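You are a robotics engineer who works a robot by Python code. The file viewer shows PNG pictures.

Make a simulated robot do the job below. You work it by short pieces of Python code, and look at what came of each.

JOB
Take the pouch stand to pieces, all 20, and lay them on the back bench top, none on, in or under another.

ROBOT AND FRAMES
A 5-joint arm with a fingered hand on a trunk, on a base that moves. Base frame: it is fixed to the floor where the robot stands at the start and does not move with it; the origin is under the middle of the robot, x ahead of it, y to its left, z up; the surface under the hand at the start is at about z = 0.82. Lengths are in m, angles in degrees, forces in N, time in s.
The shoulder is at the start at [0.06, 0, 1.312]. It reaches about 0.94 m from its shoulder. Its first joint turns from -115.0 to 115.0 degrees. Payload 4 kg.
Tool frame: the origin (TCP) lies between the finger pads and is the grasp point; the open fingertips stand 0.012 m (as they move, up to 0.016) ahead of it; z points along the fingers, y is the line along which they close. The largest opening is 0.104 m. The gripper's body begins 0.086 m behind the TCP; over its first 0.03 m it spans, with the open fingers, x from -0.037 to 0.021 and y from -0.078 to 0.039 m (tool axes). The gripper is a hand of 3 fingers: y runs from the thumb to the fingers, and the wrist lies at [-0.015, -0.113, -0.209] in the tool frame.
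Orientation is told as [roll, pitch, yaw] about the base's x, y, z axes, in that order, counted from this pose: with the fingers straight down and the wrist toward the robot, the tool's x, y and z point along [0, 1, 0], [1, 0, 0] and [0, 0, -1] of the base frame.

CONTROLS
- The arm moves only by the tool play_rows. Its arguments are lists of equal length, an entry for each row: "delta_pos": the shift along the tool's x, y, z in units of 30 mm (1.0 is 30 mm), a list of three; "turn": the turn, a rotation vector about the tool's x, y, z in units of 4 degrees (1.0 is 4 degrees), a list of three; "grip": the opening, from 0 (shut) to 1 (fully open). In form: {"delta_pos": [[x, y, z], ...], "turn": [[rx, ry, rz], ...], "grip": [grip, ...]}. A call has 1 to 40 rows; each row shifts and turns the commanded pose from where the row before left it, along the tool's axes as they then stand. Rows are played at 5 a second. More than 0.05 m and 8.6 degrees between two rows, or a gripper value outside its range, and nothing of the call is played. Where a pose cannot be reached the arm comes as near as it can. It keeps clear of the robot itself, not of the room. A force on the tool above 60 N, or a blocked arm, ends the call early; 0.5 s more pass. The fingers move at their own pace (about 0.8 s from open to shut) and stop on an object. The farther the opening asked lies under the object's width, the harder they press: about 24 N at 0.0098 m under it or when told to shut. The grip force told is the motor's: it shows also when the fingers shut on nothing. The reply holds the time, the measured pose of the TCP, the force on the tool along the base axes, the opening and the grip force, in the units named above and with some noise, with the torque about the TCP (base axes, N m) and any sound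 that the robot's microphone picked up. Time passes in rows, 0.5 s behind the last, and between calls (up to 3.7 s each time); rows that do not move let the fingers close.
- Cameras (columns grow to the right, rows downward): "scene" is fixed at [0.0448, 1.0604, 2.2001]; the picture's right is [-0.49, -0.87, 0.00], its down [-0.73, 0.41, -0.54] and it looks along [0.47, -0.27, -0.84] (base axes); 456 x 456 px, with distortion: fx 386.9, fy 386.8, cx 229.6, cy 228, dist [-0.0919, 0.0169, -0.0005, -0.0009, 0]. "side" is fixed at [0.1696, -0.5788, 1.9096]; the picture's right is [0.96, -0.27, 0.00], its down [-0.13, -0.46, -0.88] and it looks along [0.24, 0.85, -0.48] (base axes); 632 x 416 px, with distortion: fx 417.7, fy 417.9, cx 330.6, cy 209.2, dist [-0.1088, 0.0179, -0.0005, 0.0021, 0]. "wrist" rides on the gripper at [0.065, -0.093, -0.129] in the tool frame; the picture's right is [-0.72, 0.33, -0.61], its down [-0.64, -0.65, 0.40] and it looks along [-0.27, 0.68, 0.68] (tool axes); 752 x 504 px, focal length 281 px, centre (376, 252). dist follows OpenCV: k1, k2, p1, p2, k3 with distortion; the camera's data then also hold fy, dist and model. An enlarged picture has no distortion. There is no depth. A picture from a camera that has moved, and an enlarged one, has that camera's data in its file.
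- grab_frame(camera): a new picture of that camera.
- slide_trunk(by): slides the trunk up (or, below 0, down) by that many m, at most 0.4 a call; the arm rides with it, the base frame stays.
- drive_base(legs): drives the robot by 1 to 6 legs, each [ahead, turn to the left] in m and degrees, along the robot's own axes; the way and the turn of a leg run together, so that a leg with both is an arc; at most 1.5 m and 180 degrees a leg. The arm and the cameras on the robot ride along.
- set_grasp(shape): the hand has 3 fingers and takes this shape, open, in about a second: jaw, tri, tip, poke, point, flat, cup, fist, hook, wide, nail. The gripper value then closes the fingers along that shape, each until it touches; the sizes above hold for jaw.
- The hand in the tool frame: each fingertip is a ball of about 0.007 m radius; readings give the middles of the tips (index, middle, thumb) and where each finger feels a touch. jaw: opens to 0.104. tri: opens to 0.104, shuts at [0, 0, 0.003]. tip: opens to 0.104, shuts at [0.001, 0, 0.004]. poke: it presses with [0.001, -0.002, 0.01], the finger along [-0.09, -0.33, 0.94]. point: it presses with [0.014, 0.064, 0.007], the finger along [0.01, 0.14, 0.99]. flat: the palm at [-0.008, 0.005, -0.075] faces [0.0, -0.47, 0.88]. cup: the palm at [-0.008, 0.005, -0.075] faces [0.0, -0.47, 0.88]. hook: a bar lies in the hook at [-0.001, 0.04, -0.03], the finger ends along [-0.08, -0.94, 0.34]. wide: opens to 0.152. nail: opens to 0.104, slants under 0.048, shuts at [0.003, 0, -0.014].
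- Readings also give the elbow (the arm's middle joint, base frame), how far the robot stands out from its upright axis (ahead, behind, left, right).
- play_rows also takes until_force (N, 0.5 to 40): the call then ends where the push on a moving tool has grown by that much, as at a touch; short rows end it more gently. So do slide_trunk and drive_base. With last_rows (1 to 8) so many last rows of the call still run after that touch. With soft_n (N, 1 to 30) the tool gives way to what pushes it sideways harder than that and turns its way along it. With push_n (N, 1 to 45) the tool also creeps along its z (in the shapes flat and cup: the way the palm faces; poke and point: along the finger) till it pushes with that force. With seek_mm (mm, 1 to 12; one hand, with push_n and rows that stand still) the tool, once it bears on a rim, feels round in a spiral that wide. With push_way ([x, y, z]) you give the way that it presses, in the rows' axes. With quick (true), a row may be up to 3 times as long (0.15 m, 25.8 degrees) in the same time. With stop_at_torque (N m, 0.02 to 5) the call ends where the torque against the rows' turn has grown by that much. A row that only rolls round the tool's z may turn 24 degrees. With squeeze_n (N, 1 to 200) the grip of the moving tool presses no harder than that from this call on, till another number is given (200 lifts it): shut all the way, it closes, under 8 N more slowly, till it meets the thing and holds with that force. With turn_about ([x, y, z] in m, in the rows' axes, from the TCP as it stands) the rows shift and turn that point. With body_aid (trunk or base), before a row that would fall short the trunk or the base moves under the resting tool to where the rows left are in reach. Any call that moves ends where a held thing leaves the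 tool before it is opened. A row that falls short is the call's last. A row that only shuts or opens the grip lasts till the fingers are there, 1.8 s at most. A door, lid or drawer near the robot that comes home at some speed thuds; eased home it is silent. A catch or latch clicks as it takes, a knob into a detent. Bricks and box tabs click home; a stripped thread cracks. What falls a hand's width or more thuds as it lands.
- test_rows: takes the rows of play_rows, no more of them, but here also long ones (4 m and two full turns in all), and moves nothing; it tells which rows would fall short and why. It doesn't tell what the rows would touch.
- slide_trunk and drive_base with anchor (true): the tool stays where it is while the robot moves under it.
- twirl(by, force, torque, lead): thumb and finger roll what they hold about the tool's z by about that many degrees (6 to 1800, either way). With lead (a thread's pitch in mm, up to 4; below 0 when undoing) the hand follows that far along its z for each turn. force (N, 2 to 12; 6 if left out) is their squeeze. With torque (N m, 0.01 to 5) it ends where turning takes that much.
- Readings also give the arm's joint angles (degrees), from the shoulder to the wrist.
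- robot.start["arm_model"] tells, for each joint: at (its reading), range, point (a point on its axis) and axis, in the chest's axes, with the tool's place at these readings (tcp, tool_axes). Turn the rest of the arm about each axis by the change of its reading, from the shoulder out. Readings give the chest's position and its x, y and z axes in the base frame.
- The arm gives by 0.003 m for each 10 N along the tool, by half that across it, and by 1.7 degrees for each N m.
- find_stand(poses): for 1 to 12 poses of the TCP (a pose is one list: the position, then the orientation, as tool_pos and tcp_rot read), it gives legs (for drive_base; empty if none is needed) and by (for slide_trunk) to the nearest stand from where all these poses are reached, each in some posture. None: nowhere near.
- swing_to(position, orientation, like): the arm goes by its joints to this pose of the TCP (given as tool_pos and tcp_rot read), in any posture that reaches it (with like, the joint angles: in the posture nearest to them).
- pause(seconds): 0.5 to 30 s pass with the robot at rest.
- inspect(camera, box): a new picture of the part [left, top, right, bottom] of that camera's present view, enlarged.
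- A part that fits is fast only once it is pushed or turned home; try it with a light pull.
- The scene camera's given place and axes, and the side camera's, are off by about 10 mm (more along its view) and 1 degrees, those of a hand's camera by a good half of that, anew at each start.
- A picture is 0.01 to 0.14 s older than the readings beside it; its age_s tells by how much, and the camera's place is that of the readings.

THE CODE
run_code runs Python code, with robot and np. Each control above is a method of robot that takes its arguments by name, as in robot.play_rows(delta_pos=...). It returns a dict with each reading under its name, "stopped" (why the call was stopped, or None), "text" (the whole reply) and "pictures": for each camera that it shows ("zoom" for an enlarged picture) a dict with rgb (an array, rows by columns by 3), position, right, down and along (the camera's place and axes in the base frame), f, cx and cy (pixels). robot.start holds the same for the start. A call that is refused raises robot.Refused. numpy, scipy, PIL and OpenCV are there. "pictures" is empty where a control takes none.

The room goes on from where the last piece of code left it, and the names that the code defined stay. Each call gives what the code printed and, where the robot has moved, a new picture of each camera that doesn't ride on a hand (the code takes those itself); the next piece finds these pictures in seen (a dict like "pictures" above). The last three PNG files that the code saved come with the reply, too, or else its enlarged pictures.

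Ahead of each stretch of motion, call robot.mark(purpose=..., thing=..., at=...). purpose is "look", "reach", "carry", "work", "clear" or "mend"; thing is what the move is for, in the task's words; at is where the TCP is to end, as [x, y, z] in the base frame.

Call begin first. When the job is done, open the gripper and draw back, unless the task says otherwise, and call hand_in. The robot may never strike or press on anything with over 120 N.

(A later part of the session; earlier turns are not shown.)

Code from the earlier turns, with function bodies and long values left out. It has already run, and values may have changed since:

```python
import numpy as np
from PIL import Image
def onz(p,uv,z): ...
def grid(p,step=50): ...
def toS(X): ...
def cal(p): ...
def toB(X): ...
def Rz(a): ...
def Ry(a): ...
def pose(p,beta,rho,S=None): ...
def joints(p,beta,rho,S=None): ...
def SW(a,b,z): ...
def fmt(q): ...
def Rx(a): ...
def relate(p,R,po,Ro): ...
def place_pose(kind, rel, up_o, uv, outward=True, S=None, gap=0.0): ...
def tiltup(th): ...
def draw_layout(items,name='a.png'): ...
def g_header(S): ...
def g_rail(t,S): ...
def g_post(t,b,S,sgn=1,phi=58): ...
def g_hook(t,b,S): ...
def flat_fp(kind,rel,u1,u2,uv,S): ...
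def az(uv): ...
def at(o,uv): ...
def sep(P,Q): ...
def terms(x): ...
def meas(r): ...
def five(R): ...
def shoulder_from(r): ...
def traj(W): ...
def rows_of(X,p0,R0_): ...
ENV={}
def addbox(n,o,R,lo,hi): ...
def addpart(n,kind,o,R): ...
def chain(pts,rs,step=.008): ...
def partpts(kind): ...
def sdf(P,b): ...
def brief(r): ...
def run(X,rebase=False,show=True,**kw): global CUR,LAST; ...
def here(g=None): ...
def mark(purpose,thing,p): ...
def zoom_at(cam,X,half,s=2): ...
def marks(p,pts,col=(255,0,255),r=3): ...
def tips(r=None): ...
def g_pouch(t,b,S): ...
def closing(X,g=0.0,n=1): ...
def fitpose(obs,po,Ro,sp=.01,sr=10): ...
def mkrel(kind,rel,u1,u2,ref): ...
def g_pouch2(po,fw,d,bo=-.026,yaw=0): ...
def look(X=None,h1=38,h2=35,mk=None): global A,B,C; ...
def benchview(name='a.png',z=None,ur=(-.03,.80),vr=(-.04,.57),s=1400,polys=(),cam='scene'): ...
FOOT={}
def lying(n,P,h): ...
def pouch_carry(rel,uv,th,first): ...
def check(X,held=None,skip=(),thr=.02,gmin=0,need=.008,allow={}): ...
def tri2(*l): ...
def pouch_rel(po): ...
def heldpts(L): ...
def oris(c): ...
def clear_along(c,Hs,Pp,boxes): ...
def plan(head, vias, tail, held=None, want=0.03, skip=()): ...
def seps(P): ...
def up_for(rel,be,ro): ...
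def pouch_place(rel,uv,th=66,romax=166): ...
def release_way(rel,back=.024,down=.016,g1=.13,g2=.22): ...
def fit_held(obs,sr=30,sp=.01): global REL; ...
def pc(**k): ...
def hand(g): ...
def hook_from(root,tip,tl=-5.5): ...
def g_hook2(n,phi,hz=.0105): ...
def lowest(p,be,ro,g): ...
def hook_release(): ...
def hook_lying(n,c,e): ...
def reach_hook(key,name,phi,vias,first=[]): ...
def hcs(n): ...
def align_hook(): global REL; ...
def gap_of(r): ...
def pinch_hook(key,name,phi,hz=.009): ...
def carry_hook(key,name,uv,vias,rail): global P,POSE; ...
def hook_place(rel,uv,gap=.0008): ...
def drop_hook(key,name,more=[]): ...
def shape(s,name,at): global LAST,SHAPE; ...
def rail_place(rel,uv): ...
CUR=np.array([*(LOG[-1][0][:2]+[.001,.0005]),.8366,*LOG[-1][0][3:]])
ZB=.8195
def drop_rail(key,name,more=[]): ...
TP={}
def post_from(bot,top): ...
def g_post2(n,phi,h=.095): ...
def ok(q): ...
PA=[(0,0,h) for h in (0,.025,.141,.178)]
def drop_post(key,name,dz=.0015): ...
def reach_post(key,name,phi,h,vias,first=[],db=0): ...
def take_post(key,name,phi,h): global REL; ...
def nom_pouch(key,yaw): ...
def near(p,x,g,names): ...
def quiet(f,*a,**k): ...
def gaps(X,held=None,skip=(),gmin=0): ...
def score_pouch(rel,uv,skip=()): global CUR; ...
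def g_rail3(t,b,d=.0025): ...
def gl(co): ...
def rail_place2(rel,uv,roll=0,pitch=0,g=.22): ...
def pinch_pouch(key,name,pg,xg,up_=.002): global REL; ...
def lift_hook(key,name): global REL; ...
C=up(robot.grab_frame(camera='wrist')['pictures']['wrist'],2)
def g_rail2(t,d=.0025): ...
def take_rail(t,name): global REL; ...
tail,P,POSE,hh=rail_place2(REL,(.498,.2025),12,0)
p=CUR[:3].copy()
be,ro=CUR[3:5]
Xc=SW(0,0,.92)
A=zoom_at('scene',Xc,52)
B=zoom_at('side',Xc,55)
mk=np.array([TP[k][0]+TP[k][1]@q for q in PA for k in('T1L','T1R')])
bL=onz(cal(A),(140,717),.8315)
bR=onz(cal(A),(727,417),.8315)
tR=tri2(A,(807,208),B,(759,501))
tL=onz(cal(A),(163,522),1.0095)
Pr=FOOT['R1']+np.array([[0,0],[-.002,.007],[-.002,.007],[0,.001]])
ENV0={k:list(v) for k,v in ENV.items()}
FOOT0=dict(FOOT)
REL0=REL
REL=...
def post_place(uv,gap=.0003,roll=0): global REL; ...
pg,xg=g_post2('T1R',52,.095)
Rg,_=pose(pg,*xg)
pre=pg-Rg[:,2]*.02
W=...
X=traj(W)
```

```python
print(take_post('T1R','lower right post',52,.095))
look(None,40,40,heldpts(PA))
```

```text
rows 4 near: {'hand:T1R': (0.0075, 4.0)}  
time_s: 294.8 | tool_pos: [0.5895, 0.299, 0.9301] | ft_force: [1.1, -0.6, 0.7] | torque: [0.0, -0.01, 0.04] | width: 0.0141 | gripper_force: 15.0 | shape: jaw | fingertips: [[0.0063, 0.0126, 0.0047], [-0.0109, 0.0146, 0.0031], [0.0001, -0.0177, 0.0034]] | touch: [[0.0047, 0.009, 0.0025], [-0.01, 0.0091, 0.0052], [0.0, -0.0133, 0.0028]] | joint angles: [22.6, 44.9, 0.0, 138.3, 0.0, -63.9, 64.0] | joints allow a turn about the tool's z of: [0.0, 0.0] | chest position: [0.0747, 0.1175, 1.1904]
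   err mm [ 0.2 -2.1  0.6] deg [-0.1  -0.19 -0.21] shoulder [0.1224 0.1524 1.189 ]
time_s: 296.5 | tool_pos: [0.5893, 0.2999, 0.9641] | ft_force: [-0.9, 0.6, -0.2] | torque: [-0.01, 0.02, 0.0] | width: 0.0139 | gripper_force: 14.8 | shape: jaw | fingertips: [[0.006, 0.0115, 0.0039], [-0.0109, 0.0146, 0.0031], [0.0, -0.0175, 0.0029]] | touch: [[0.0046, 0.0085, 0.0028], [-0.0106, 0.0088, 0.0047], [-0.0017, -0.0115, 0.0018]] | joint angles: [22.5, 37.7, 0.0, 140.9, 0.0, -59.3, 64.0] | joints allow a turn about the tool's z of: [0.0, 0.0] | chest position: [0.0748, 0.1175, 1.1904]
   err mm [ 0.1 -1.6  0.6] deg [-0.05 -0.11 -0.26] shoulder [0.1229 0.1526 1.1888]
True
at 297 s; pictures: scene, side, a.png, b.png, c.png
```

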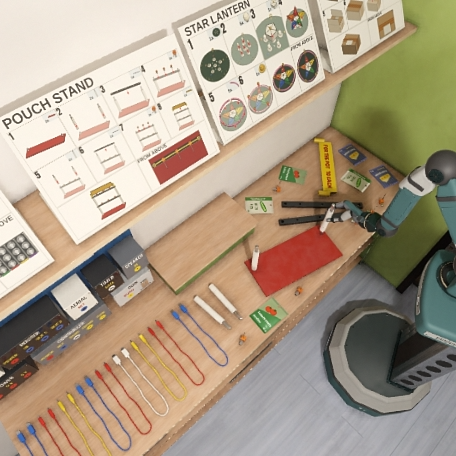

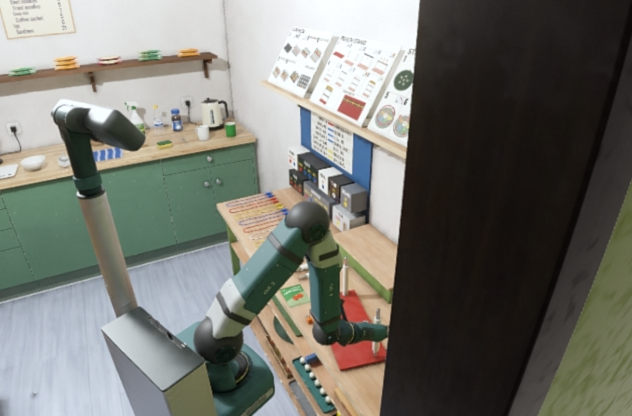

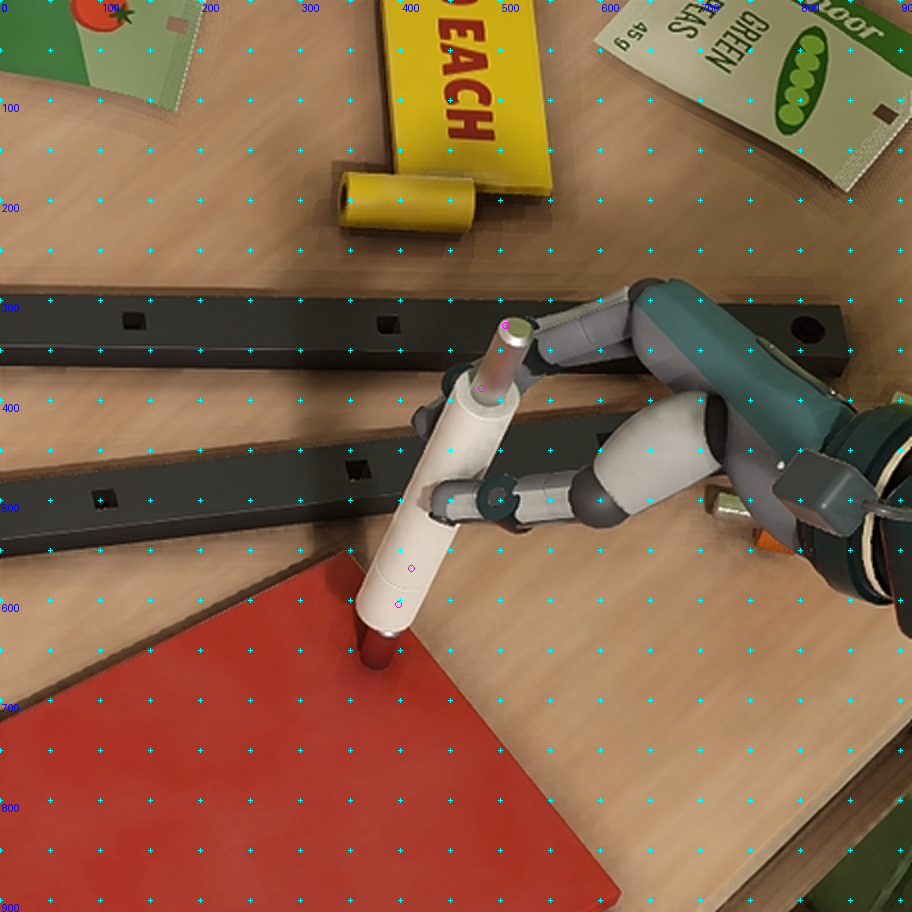

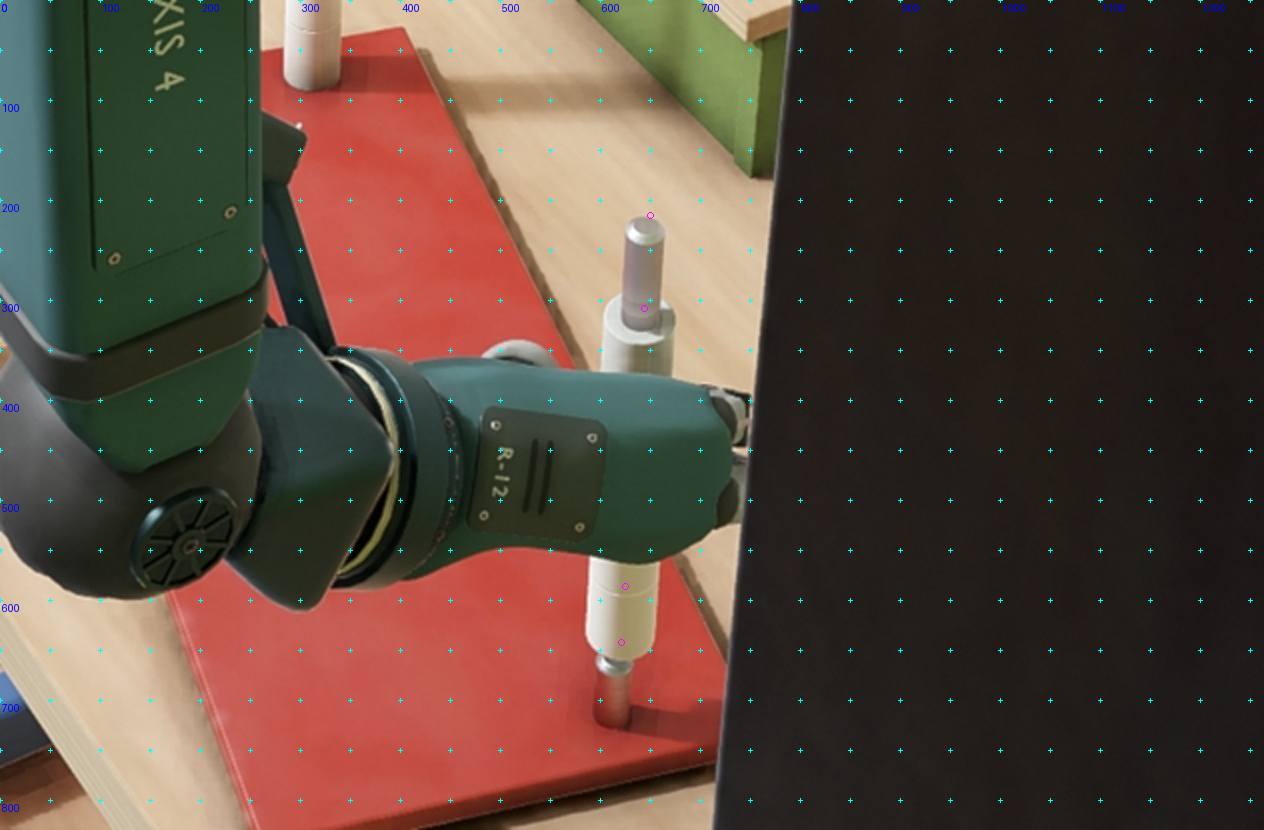

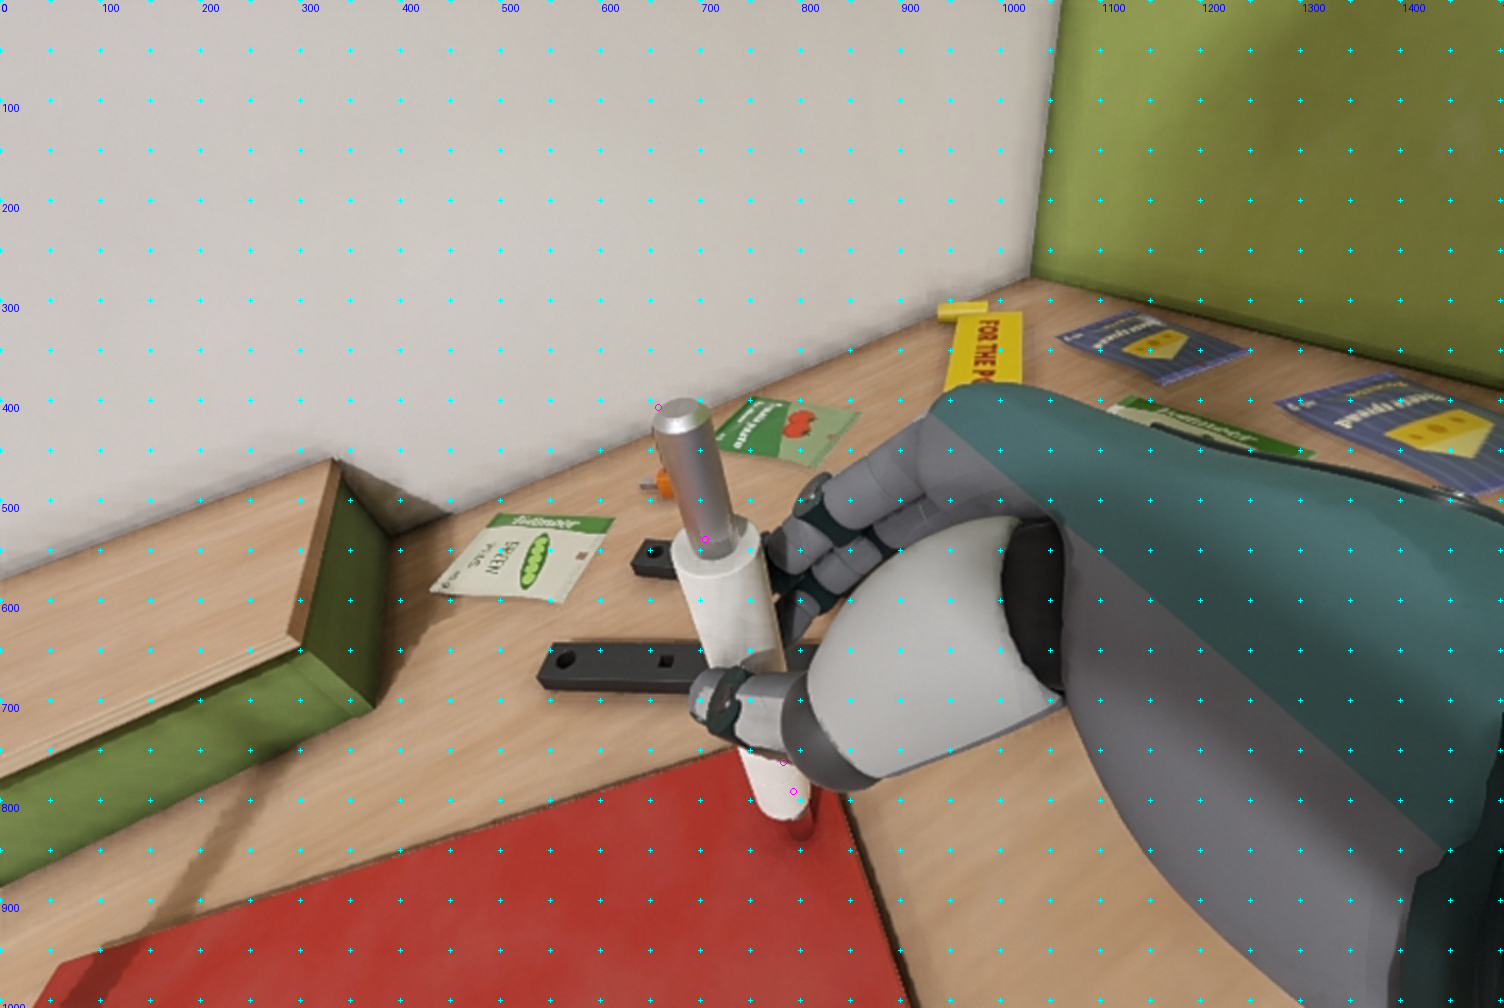

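```python
fit_held([(PA[3],A,(516,328)),(PA[3],B,(645,225)),(PA[3],C,(682,409)),(PA[2],A,(489,392)),(PA[2],B,(640,318)),(PA[2],C,(716,546)),(PA[0],A,(384,607)),(PA[0],B,(620,640)),(PA[0],C,(783,800))])
addbox('pegR',TP['T1R'][0],np.eye(3),(-.006,-.006,0),(.006,.006,.025))
REL_=REL
for roll in(-12,-6,0,6,12):
    for uv in((.996,.215),):
        REL=REL_;tl,Pq,po_=post_place(uv,roll=roll);print(roll,{k:v for k,v in gaps(traj(tl),('post',REL),gmin=.28).items() if v<.035})
REL=REL_
```

```text
shift mm [ 0.8  4.2 -1.2] turn [ 2.5 -1.   0. ] res mm [ 0.6  0.3  0.6  0.9 -0.6  1.1 -0.2 -0.1  0.3 -0.2 -0.2 -0.1  1.1  0.8 -0.4 -1.6  0.3 -2.4]
[-0.0749 -0.0017  0.0654] [[0.35, 0.55, 0.76], [0.84, -0.54, 0.01], [0.41, 0.64, -0.65]]
place [0.5444 0.7454 0.8374] 41 -62 tilt 3.75 y up -0.21 [-21  69  69   0 -62] finger gap 0.0009 [[0.983, 0.303], [1.004, 0.304], [1.009, 0.127], [0.988, 0.126]] {'riser': 0.031, 'T2L': 0.035, 'p1L': 0.026}
-12 {'part:riser': 0.03, 'hand:bench': -0.0, 'part:bench': 0.0, 'hand:T2L': -0.0, 'part:p1L': 0.026}
place [0.5444 0.746  0.8362] 46 -57 tilt 3.0 y up -0.1 [-21  69  73  -8 -57] finger gap 0.0012 [[0.977, 0.302], [0.998, 0.304], [1.015, 0.128], [0.994, 0.126]] {'riser': 0.031, 'T2L': 0.032, 'p1L': 0.026}
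-6 {'part:riser': 0.03, 'hand:bench': 0.001, 'part:bench': 0.0, 'hand:T2L': 0.002, 'part:p1L': 0.026}
place [0.5443 0.7464 0.8346] 51 -53 tilt 2.0 y up 0.0 [-21  69  76 -16 -53] finger gap 0.0012 [[0.973, 0.302], [0.994, 0.305], [1.019, 0.128], [0.998, 0.125]] {'riser': 0.03, 'T2L': 0.028, 'p1L': 0.025}
0 {'part:riser': 0.03, 'hand:bench': 0.001, 'part:bench': 0.0, 'hand:T2L': 0.005, 'part:T2L': 0.034, 'part:p1L': 0.026}
place [0.5443 0.7466 0.8325] 57 -50 tilt 0.75 y up 0.1 [-20  70  78 -25 -50] finger gap 0.0008 [[0.97, 0.301], [0.991, 0.304], [1.022, 0.129], [1.001, 0.126]] {'riser': 0.031, 'T2L': 0.025, 'p1L': 0.025}
6 {'part:riser': 0.03, 'hand:bench': 0.001, 'part:bench': 0.0, 'hand:T2L': 0.007, 'part:T2L': 0.032, 'hand:p1L': 0.022, 'part:p1L': 0.026}
place [0.5444 0.747  0.8335] 61 -45 tilt 1.25 y up 0.21 [-20  71  80 -32 -45] finger gap 0.0011 [[0.966, 0.3], [0.987, 0.304], [1.026, 0.13], [1.005, 0.126]] {'riser': 0.031, 'T2L': 0.021, 'p1L': 0.026}
12 {'part:riser': 0.031, 'hand:bench': -0.0, 'part:bench': 0.0, 'hand:T2L': 0.01, 'part:T2L': 0.03, 'hand:p1L': 0.013, 'part:p1L': 0.026}
at 297 s; pictures: none, as the robot has not moved
```

```python
REL=REL_;tail,P,POSE=post_place((.994,.215),roll=6)
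p0=CUR[:3].copy()
head=[here(),(p0+[0,.004,.018],CUR[3],CUR[4]-1,0,.15)]
vias=[(np.array([.58,.42,1.04]),58,38,0,.28),(np.array([.55,.58,1.08]),56,0,0,.28),(np.array([.535,.72,1.0]),55,-35,0,.28)]
W=plan(head,vias,tail,held=('post',REL),want=.035);X=traj(W);print(X.round(3))
if check(X,held=('post',REL),thr=.04,gmin=.18,allow={'part:bench':0,'hand:bench':0,'part:pegR':.001}):
    mark('carry','lower right post',X[-1,:3]);r=run(X)
    look(None,45,45,heldpts(PA))
```

```text
place [0.5448 0.7447 0.8325] 57 -50 tilt 0.75 y up 0.1 [-20  70  79 -25 -50] finger gap 0.0008 [[0.968, 0.301], [0.989, 0.304], [1.02, 0.129], [0.999, 0.126]] {'riser': 0.031, 'T2L': 0.027, 'p1L': 0.025}
vias [([0.585, 0.391, 1.013], 63, 42), ([0.57, 0.651, 1.08], 66, -16), ([0.541, 0.732, 0.943], 59, -43)]
[[  0.589   0.301   0.964  60.588  64.091   0.   ]
 [  0.589   0.302   0.972  60.588  63.844   0.   ]
 [  0.589   0.308   0.985  60.618  62.508   0.   ]
 [  0.588   0.324   0.994  61.088  58.456   0.   ]
 [  0.587   0.348   1.002  61.87   52.466   0.   ]
 [  0.586   0.373   1.008  62.63   46.234   0.   ]
 [  0.585   0.397   1.015  63.176  40.349   0.   ]
 [  0.583   0.422   1.023  63.609  34.835   0.   ]
 [  0.582   0.447   1.031  64.037  29.294   0.   ]
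 [  0.581   0.474   1.04   64.453  23.728   0.   ]
 [  0.58    0.501   1.049  64.845  18.136   0.   ]
 [  0.579   0.529   1.057  65.203  12.519   0.   ]
 [  0.578   0.556   1.065  65.518   6.875   0.   ]
 [  0.576   0.582   1.071  65.781   1.205   0.   ]
 [  0.575   0.607   1.076  65.98   -4.49    0.   ]
 [  0.572   0.63    1.079  66.107 -10.211   0.   ]
 [  0.57    0.651   1.08   66.151 -15.958   0.   ]
 [  0.565   0.671   1.071  65.519 -22.022   0.   ]
 [  0.557   0.69    1.046  63.949 -28.382   0.   ]
 [  0.548   0.707   1.011  61.896 -34.587   0.   ]
 [  0.542   0.723   0.971  59.818 -40.186   0.   ]
 [  0.541   0.736   0.929  58.127 -44.659   0.   ]
 [  0.545   0.745   0.885  56.921 -47.503   0.   ]
 [  0.545   0.745   0.861  56.901 -48.587   0.   ]
 [  0.545   0.745   0.842  56.901 -49.291   0.   ]
 [  0.545   0.745   0.834  56.901 -49.6     0.   ]
 [  0.545   0.745   0.833  56.901 -49.641   0.   ]]
rows 26 near: {'part:base': (0.0308, 0.0), 'part:pegR': (0.0074, 0.0), 'part:T1L': (0.0345, 17.3), 'part:riser': (0.0304, 23.0), 'hand:T2L': (0.0108, 26.0), 'hand:bench': (0.0008, 26.0), 'part:bench': (0.0003, 26.0), 'part:T2L': (0.0339, 23.7), 'part:p1L': (0.026, 26.0), 'hand:p1L': (0.0224, 26.0)}  
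time_s: 302.2 | tool_pos: [0.5452, 0.7439, 0.835] | ft_force: [-0.2, 0.5, 0.4] | torque: [-0.01, 0.0, 0.0] | width: 0.0138 | gripper_force: 15.0 | shape: jaw | fingertips: [[0.006, 0.0115, 0.0039], [-0.0111, 0.0133, 0.0035], [0.0, -0.0175, 0.0029]] | touch: [[0.0049, 0.0087, 0.0035], [-0.0104, 0.0092, 0.0054], [-0.0001, -0.013, 0.0027]] | joint angles: [-20.3, 69.4, 0.0, 79.3, 0.0, -25.9, -49.9] | joints allow a turn about the tool's z of: [0.0, 0.0] | chest position: [0.0746, 0.1176, 1.1905]
   err mm [ 0.4 -0.8  2.5] deg [ 0.12 -0.35  0.  ] shoulder [0.1231 0.1527 1.1904]
at 302 s; pictures: scene, side, a.png, b.png, c.png
```

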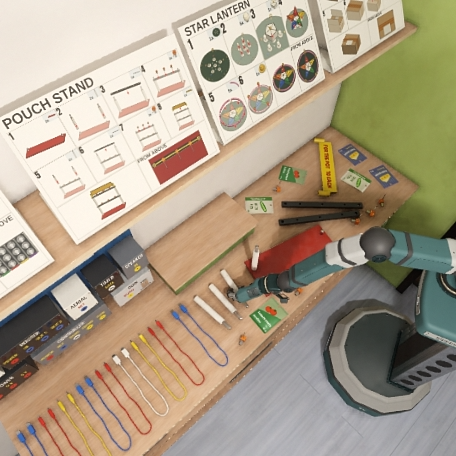

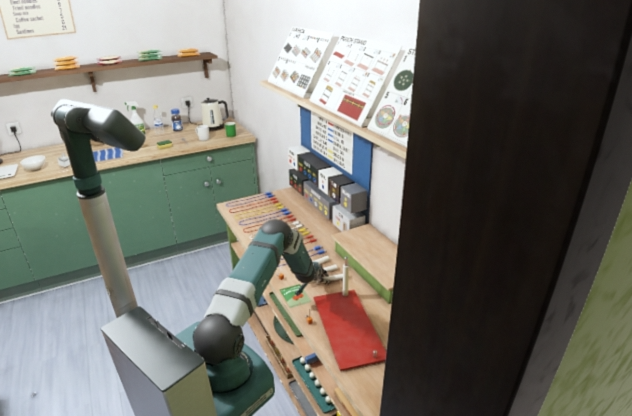

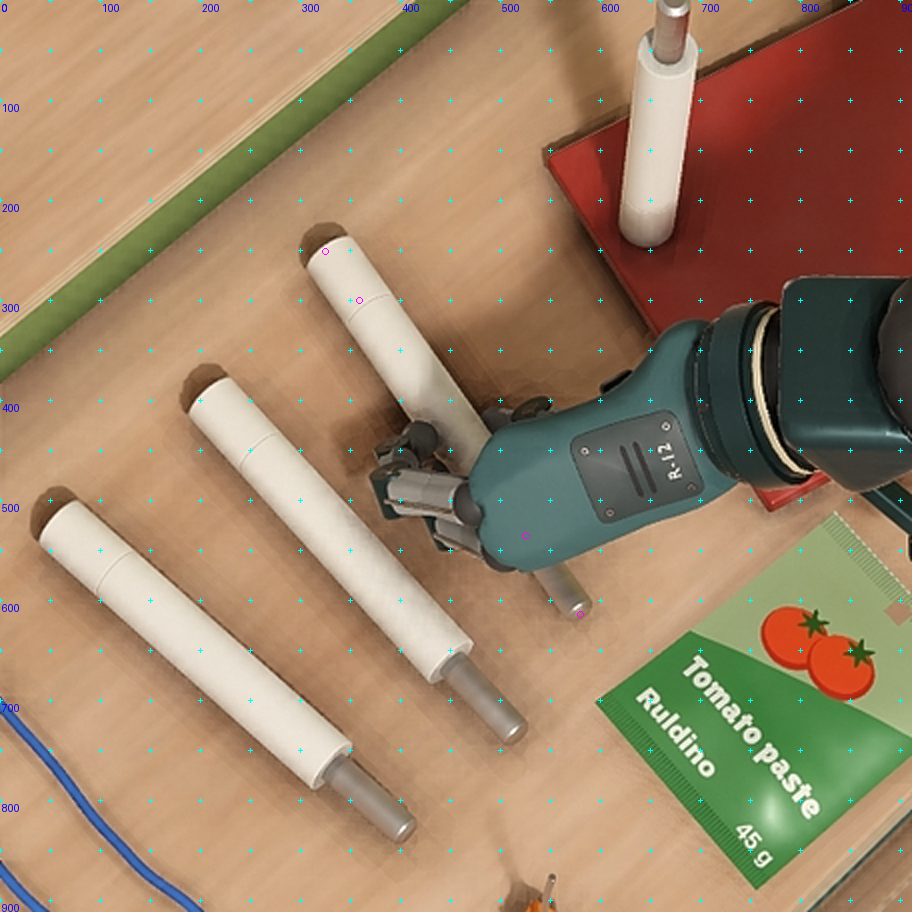

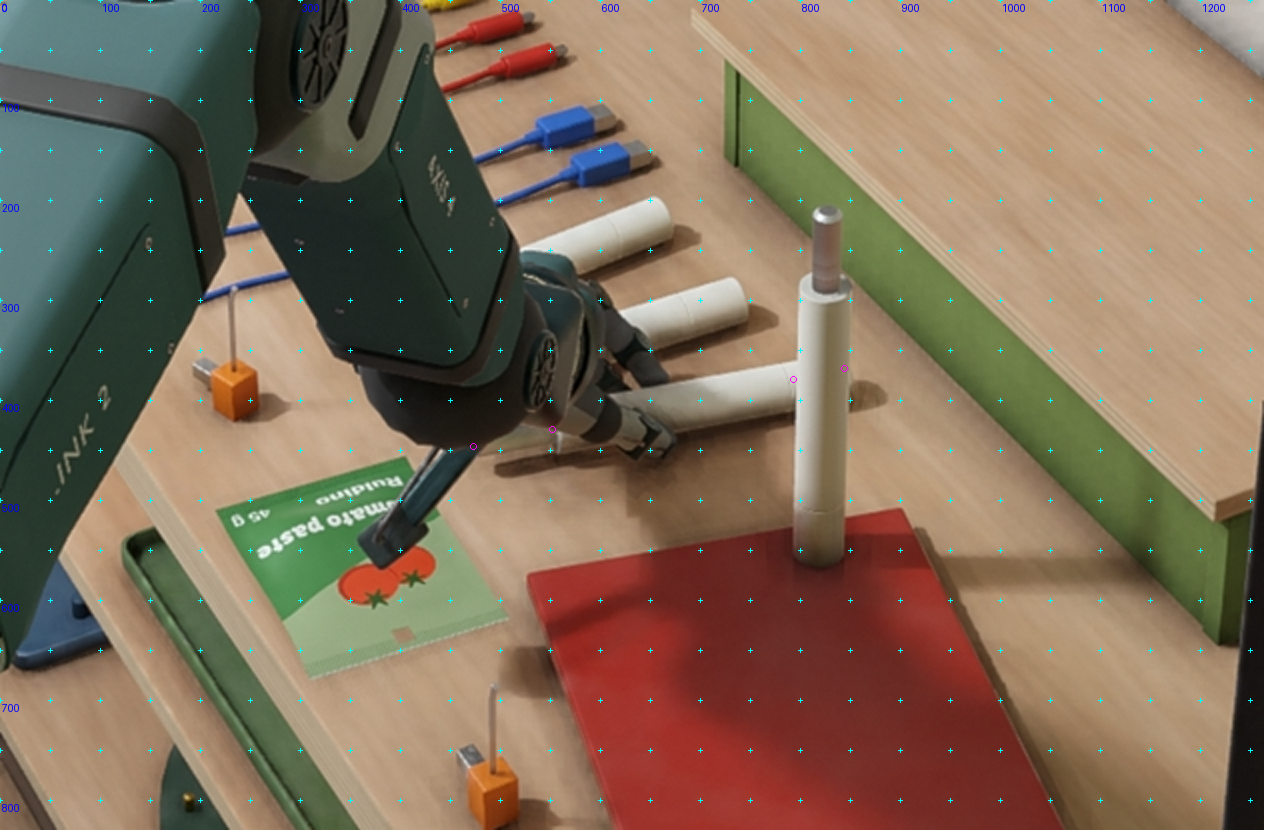

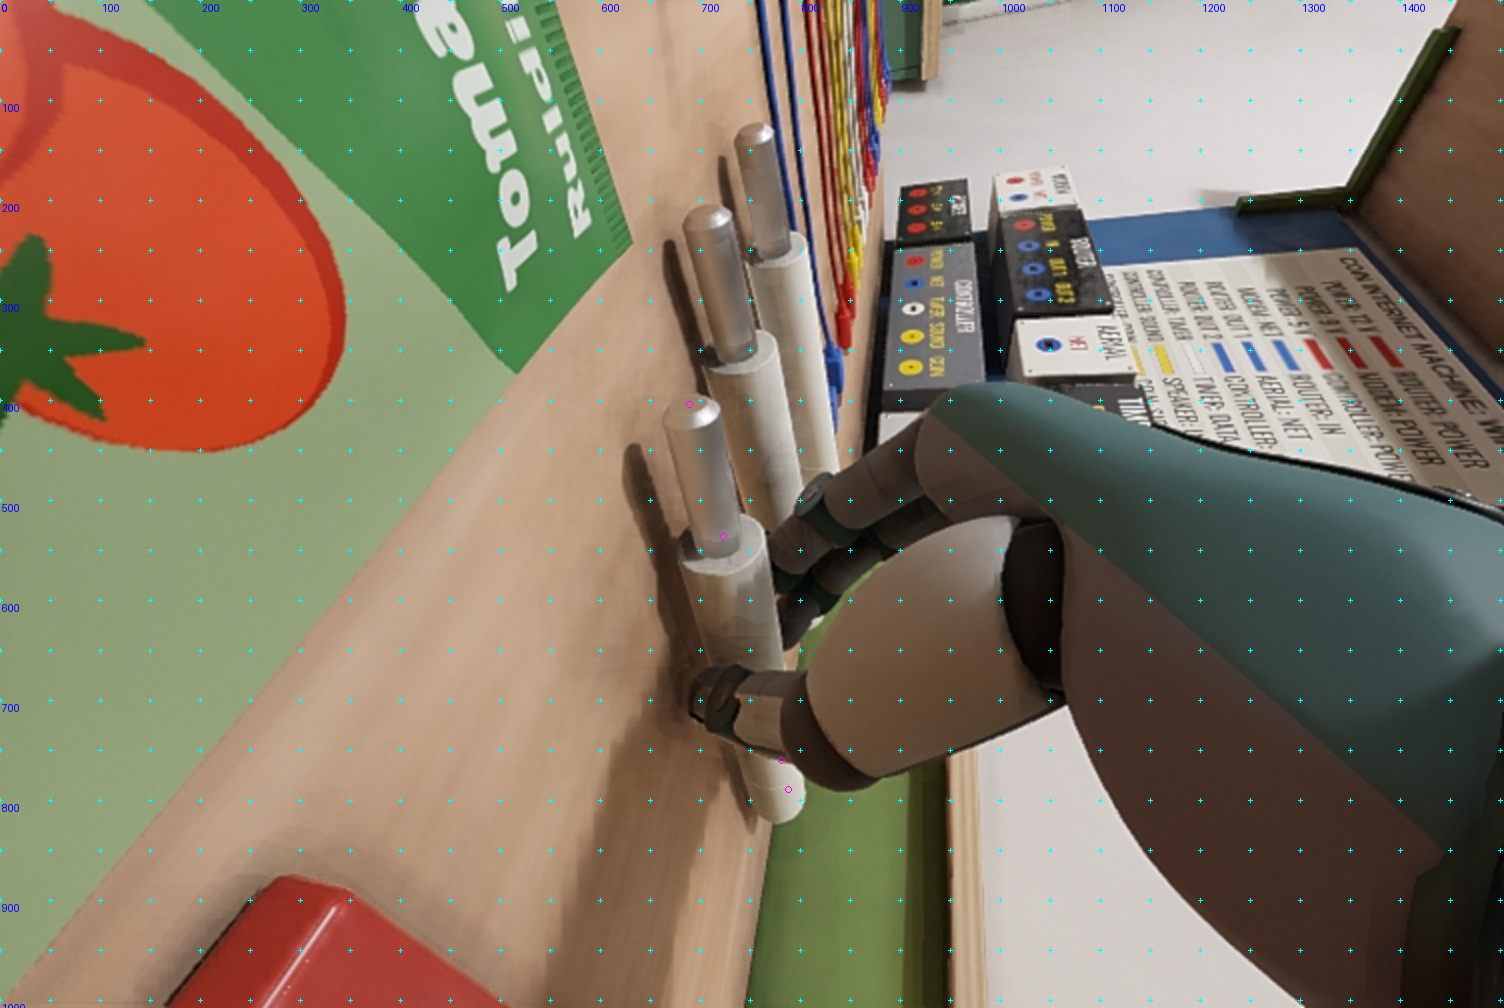

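```python
if drop_post('T1R','lower right post',dz=.0012):
    print(reach_post('T1L','lower left post',52,.095,[(np.array([.51,.69,.96]),52,-20,.45,.28),(np.array([.50,.61,.98]),52,25,.5,.28)]))
    pg,xg=g_post2('T1L',52,.095)
    look(pg,40,40,np.array([TP['T1L'][0]+TP['T1L'][1]@q for q in PA]))
```

```text
rows 9 near: {'hand:bench': (-0.0004, 0.0), 'hand:T2L': (0.0078, 4.0), 'hand:T1R': (-0.0017, 0.0)}  
time_s: 305.2 | tool_pos: [0.5443, 0.7377, 0.9037] | ft_force: [0.1, 0.9, 0.3] | torque: [-0.02, 0.02, 0.02] | width: 0.0429 | gripper_force: 0.1 | shape: jaw | fingertips: [[0.0056, 0.0291, 0.0037], [-0.0107, 0.0286, 0.0038], [-0.0002, -0.0303, 0.003]] | joint angles: [-19.8, 59.2, 0.0, 86.1, 0.0, -22.2, -44.8] | joints allow a turn about the tool's z of: [0.0, 0.0] | chest position: [0.0747, 0.1177, 1.1904]
   err mm [-0.5 -2.   2.4] deg [ 0.02 -0.07  0.06] shoulder [0.1227 0.1529 1.1907]
vias [([0.506, 0.629, 0.947], 61, -6), ([0.53, 0.567, 0.966], 63, 24)]
rows 20 near: {'hand:T1L': (0.0159, 20.0)}  
time_s: 309.7 | tool_pos: [0.5932, 0.6136, 0.944] | ft_force: [-0.1, -1.2, 0.9] | torque: [0.01, -0.02, -0.01] | width: 0.0546 | gripper_force: 0.0 | shape: jaw | fingertips: [[0.0065, 0.0344, 0.004], [-0.0104, 0.0342, 0.0042], [0.0001, -0.0343, 0.0024]] | joint angles: [-5.6, 50.6, 0.0, 107.5, 0.0, -38.3, 65.2] | joints allow a turn about the tool's z of: [0.0, 0.0] | chest position: [0.0747, 0.1175, 1.1905]
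   err mm [ 0.2 -1.   2.2] deg [-0.08 -0.04 -0.02] shoulder [0.1239 0.1527 1.1903]
True
at 310 s; pictures: scene, side, a.png, b.png, c.png
```

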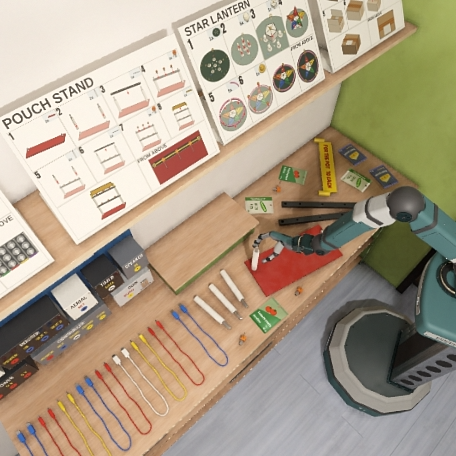

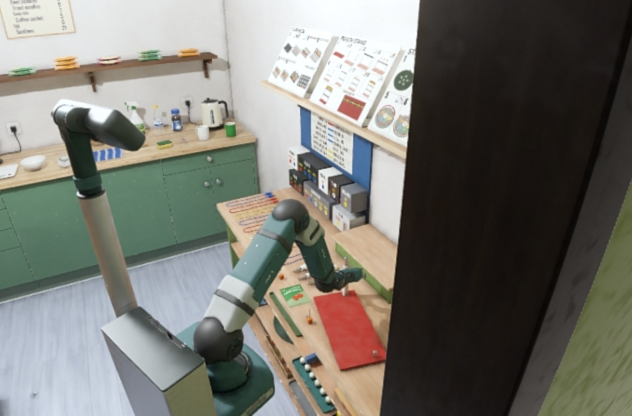

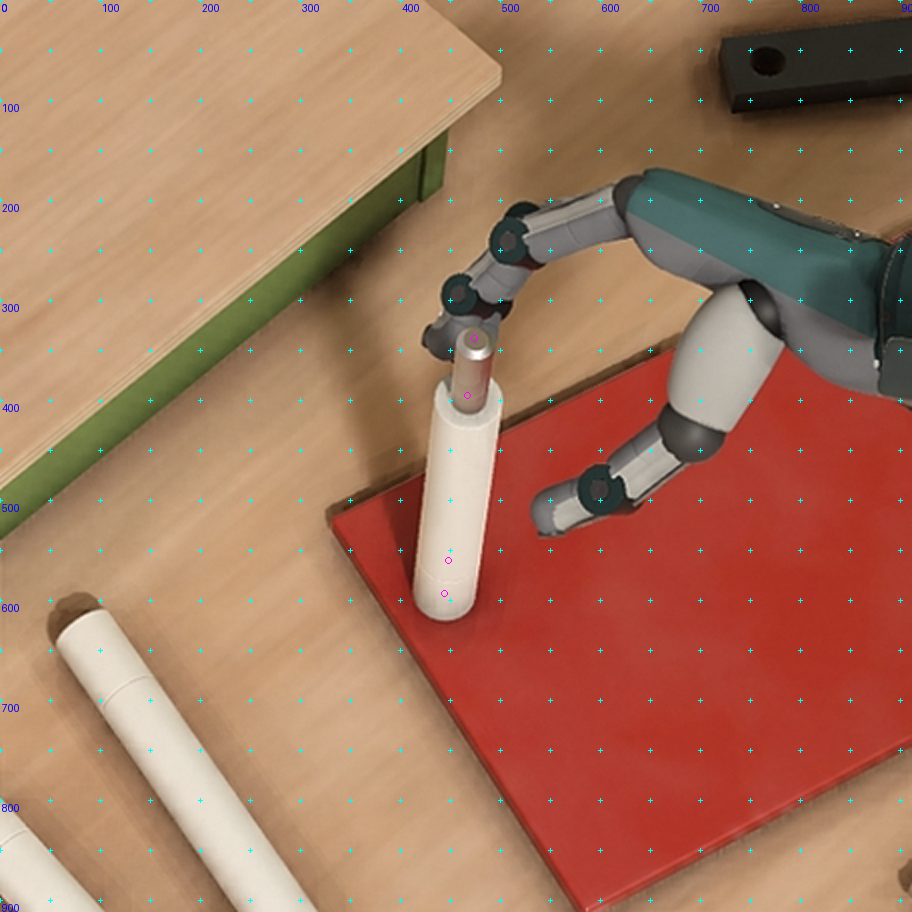

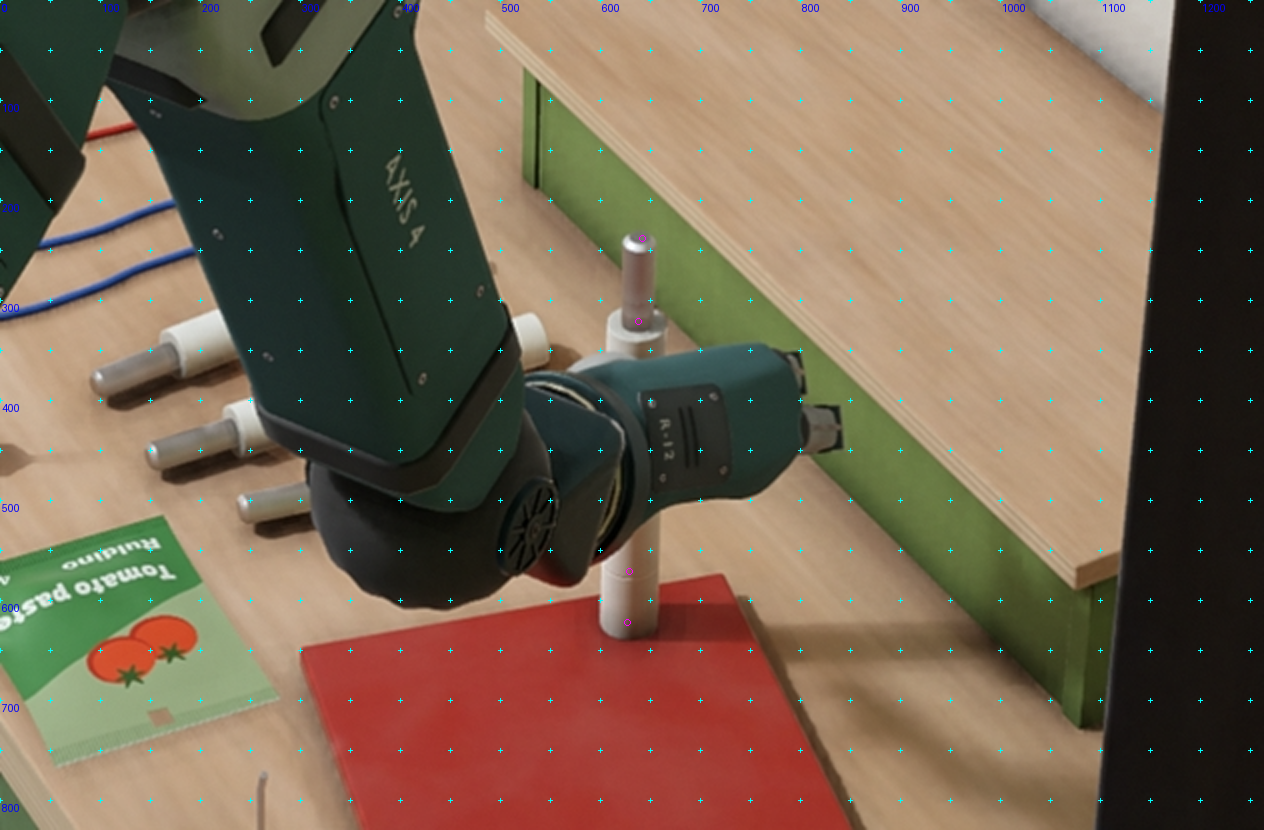

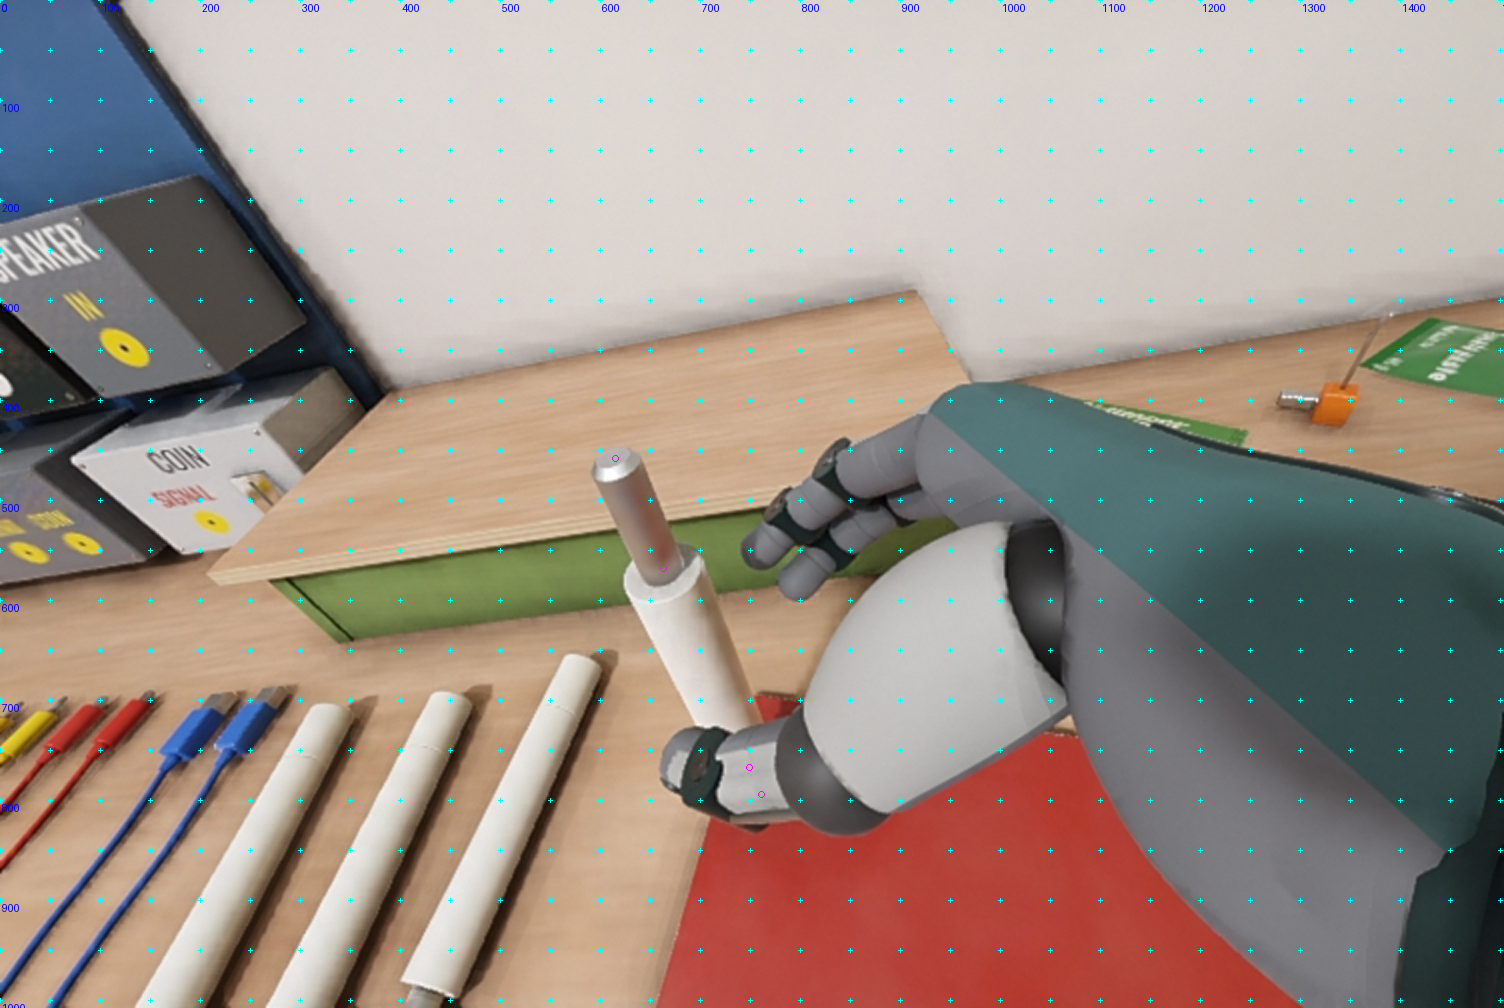

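```python
print(take_post('T1L','lower left post',52,.095))
look(None,40,40,heldpts(PA))
px=benchview('b.png',z=ZB+.0105,ur=(.72,1.22),vr=(-.03,.38),s=2200,polys=list(FOOT.values()))
```

```text
rows 4 near: {'hand:T1L': (0.0109, 4.0)}  
time_s: 312.5 | tool_pos: [0.5947, 0.6301, 0.931] | ft_force: [0.6, 0.2, 0.2] | torque: [-0.03, -0.02, 0.01] | width: 0.0183 | gripper_force: 10.9 | shape: jaw | fingertips: [[0.0055, 0.0136, 0.0044], [-0.0109, 0.0124, 0.0035], [0.0009, -0.0224, 0.0028]] | touch: [-, [-0.0099, 0.0069, 0.0062], [0.0, -0.0154, 0.0037]] | joint angles: [-6.5, 53.4, 0.0, 104.1, 0.0, -37.8, 65.4] | joints allow a turn about the tool's z of: [0.0, 0.0] | chest position: [0.0747, 0.1175, 1.1905]
   err mm [ 0.6 -0.2  1.5] deg [ 0.13  0.04 -0.17] shoulder [0.1235 0.1537 1.1893]
time_s: 314.4 | tool_pos: [0.5942, 0.628, 0.9655] | ft_force: [0.4, -0.3, -1.1] | torque: [-0.02, 0.03, -0.02] | width: 0.0157 | gripper_force: 14.9 | shape: jaw | fingertips: [[0.006, 0.0113, 0.0047], [-0.0108, 0.0126, 0.0028], [0.0, -0.0185, 0.0033]] | touch: [[0.005, 0.007, 0.0027], [-0.0098, 0.0078, 0.0054], [0.0001, -0.0131, 0.0029]] | joint angles: [-6.5, 48.4, 0.0, 106.1, 0.0, -34.8, 65.4] | joints allow a turn about the tool's z of: [0.0, 0.0] | chest position: [0.0748, 0.1176, 1.1905]
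   err mm [-0.1 -2.3  2. ] deg [ 0.13  0.04 -0.15] shoulder [0.123  0.1516 1.1895]
True
at 314 s; pictures: scene, side, a.png, c.png, b.png
```

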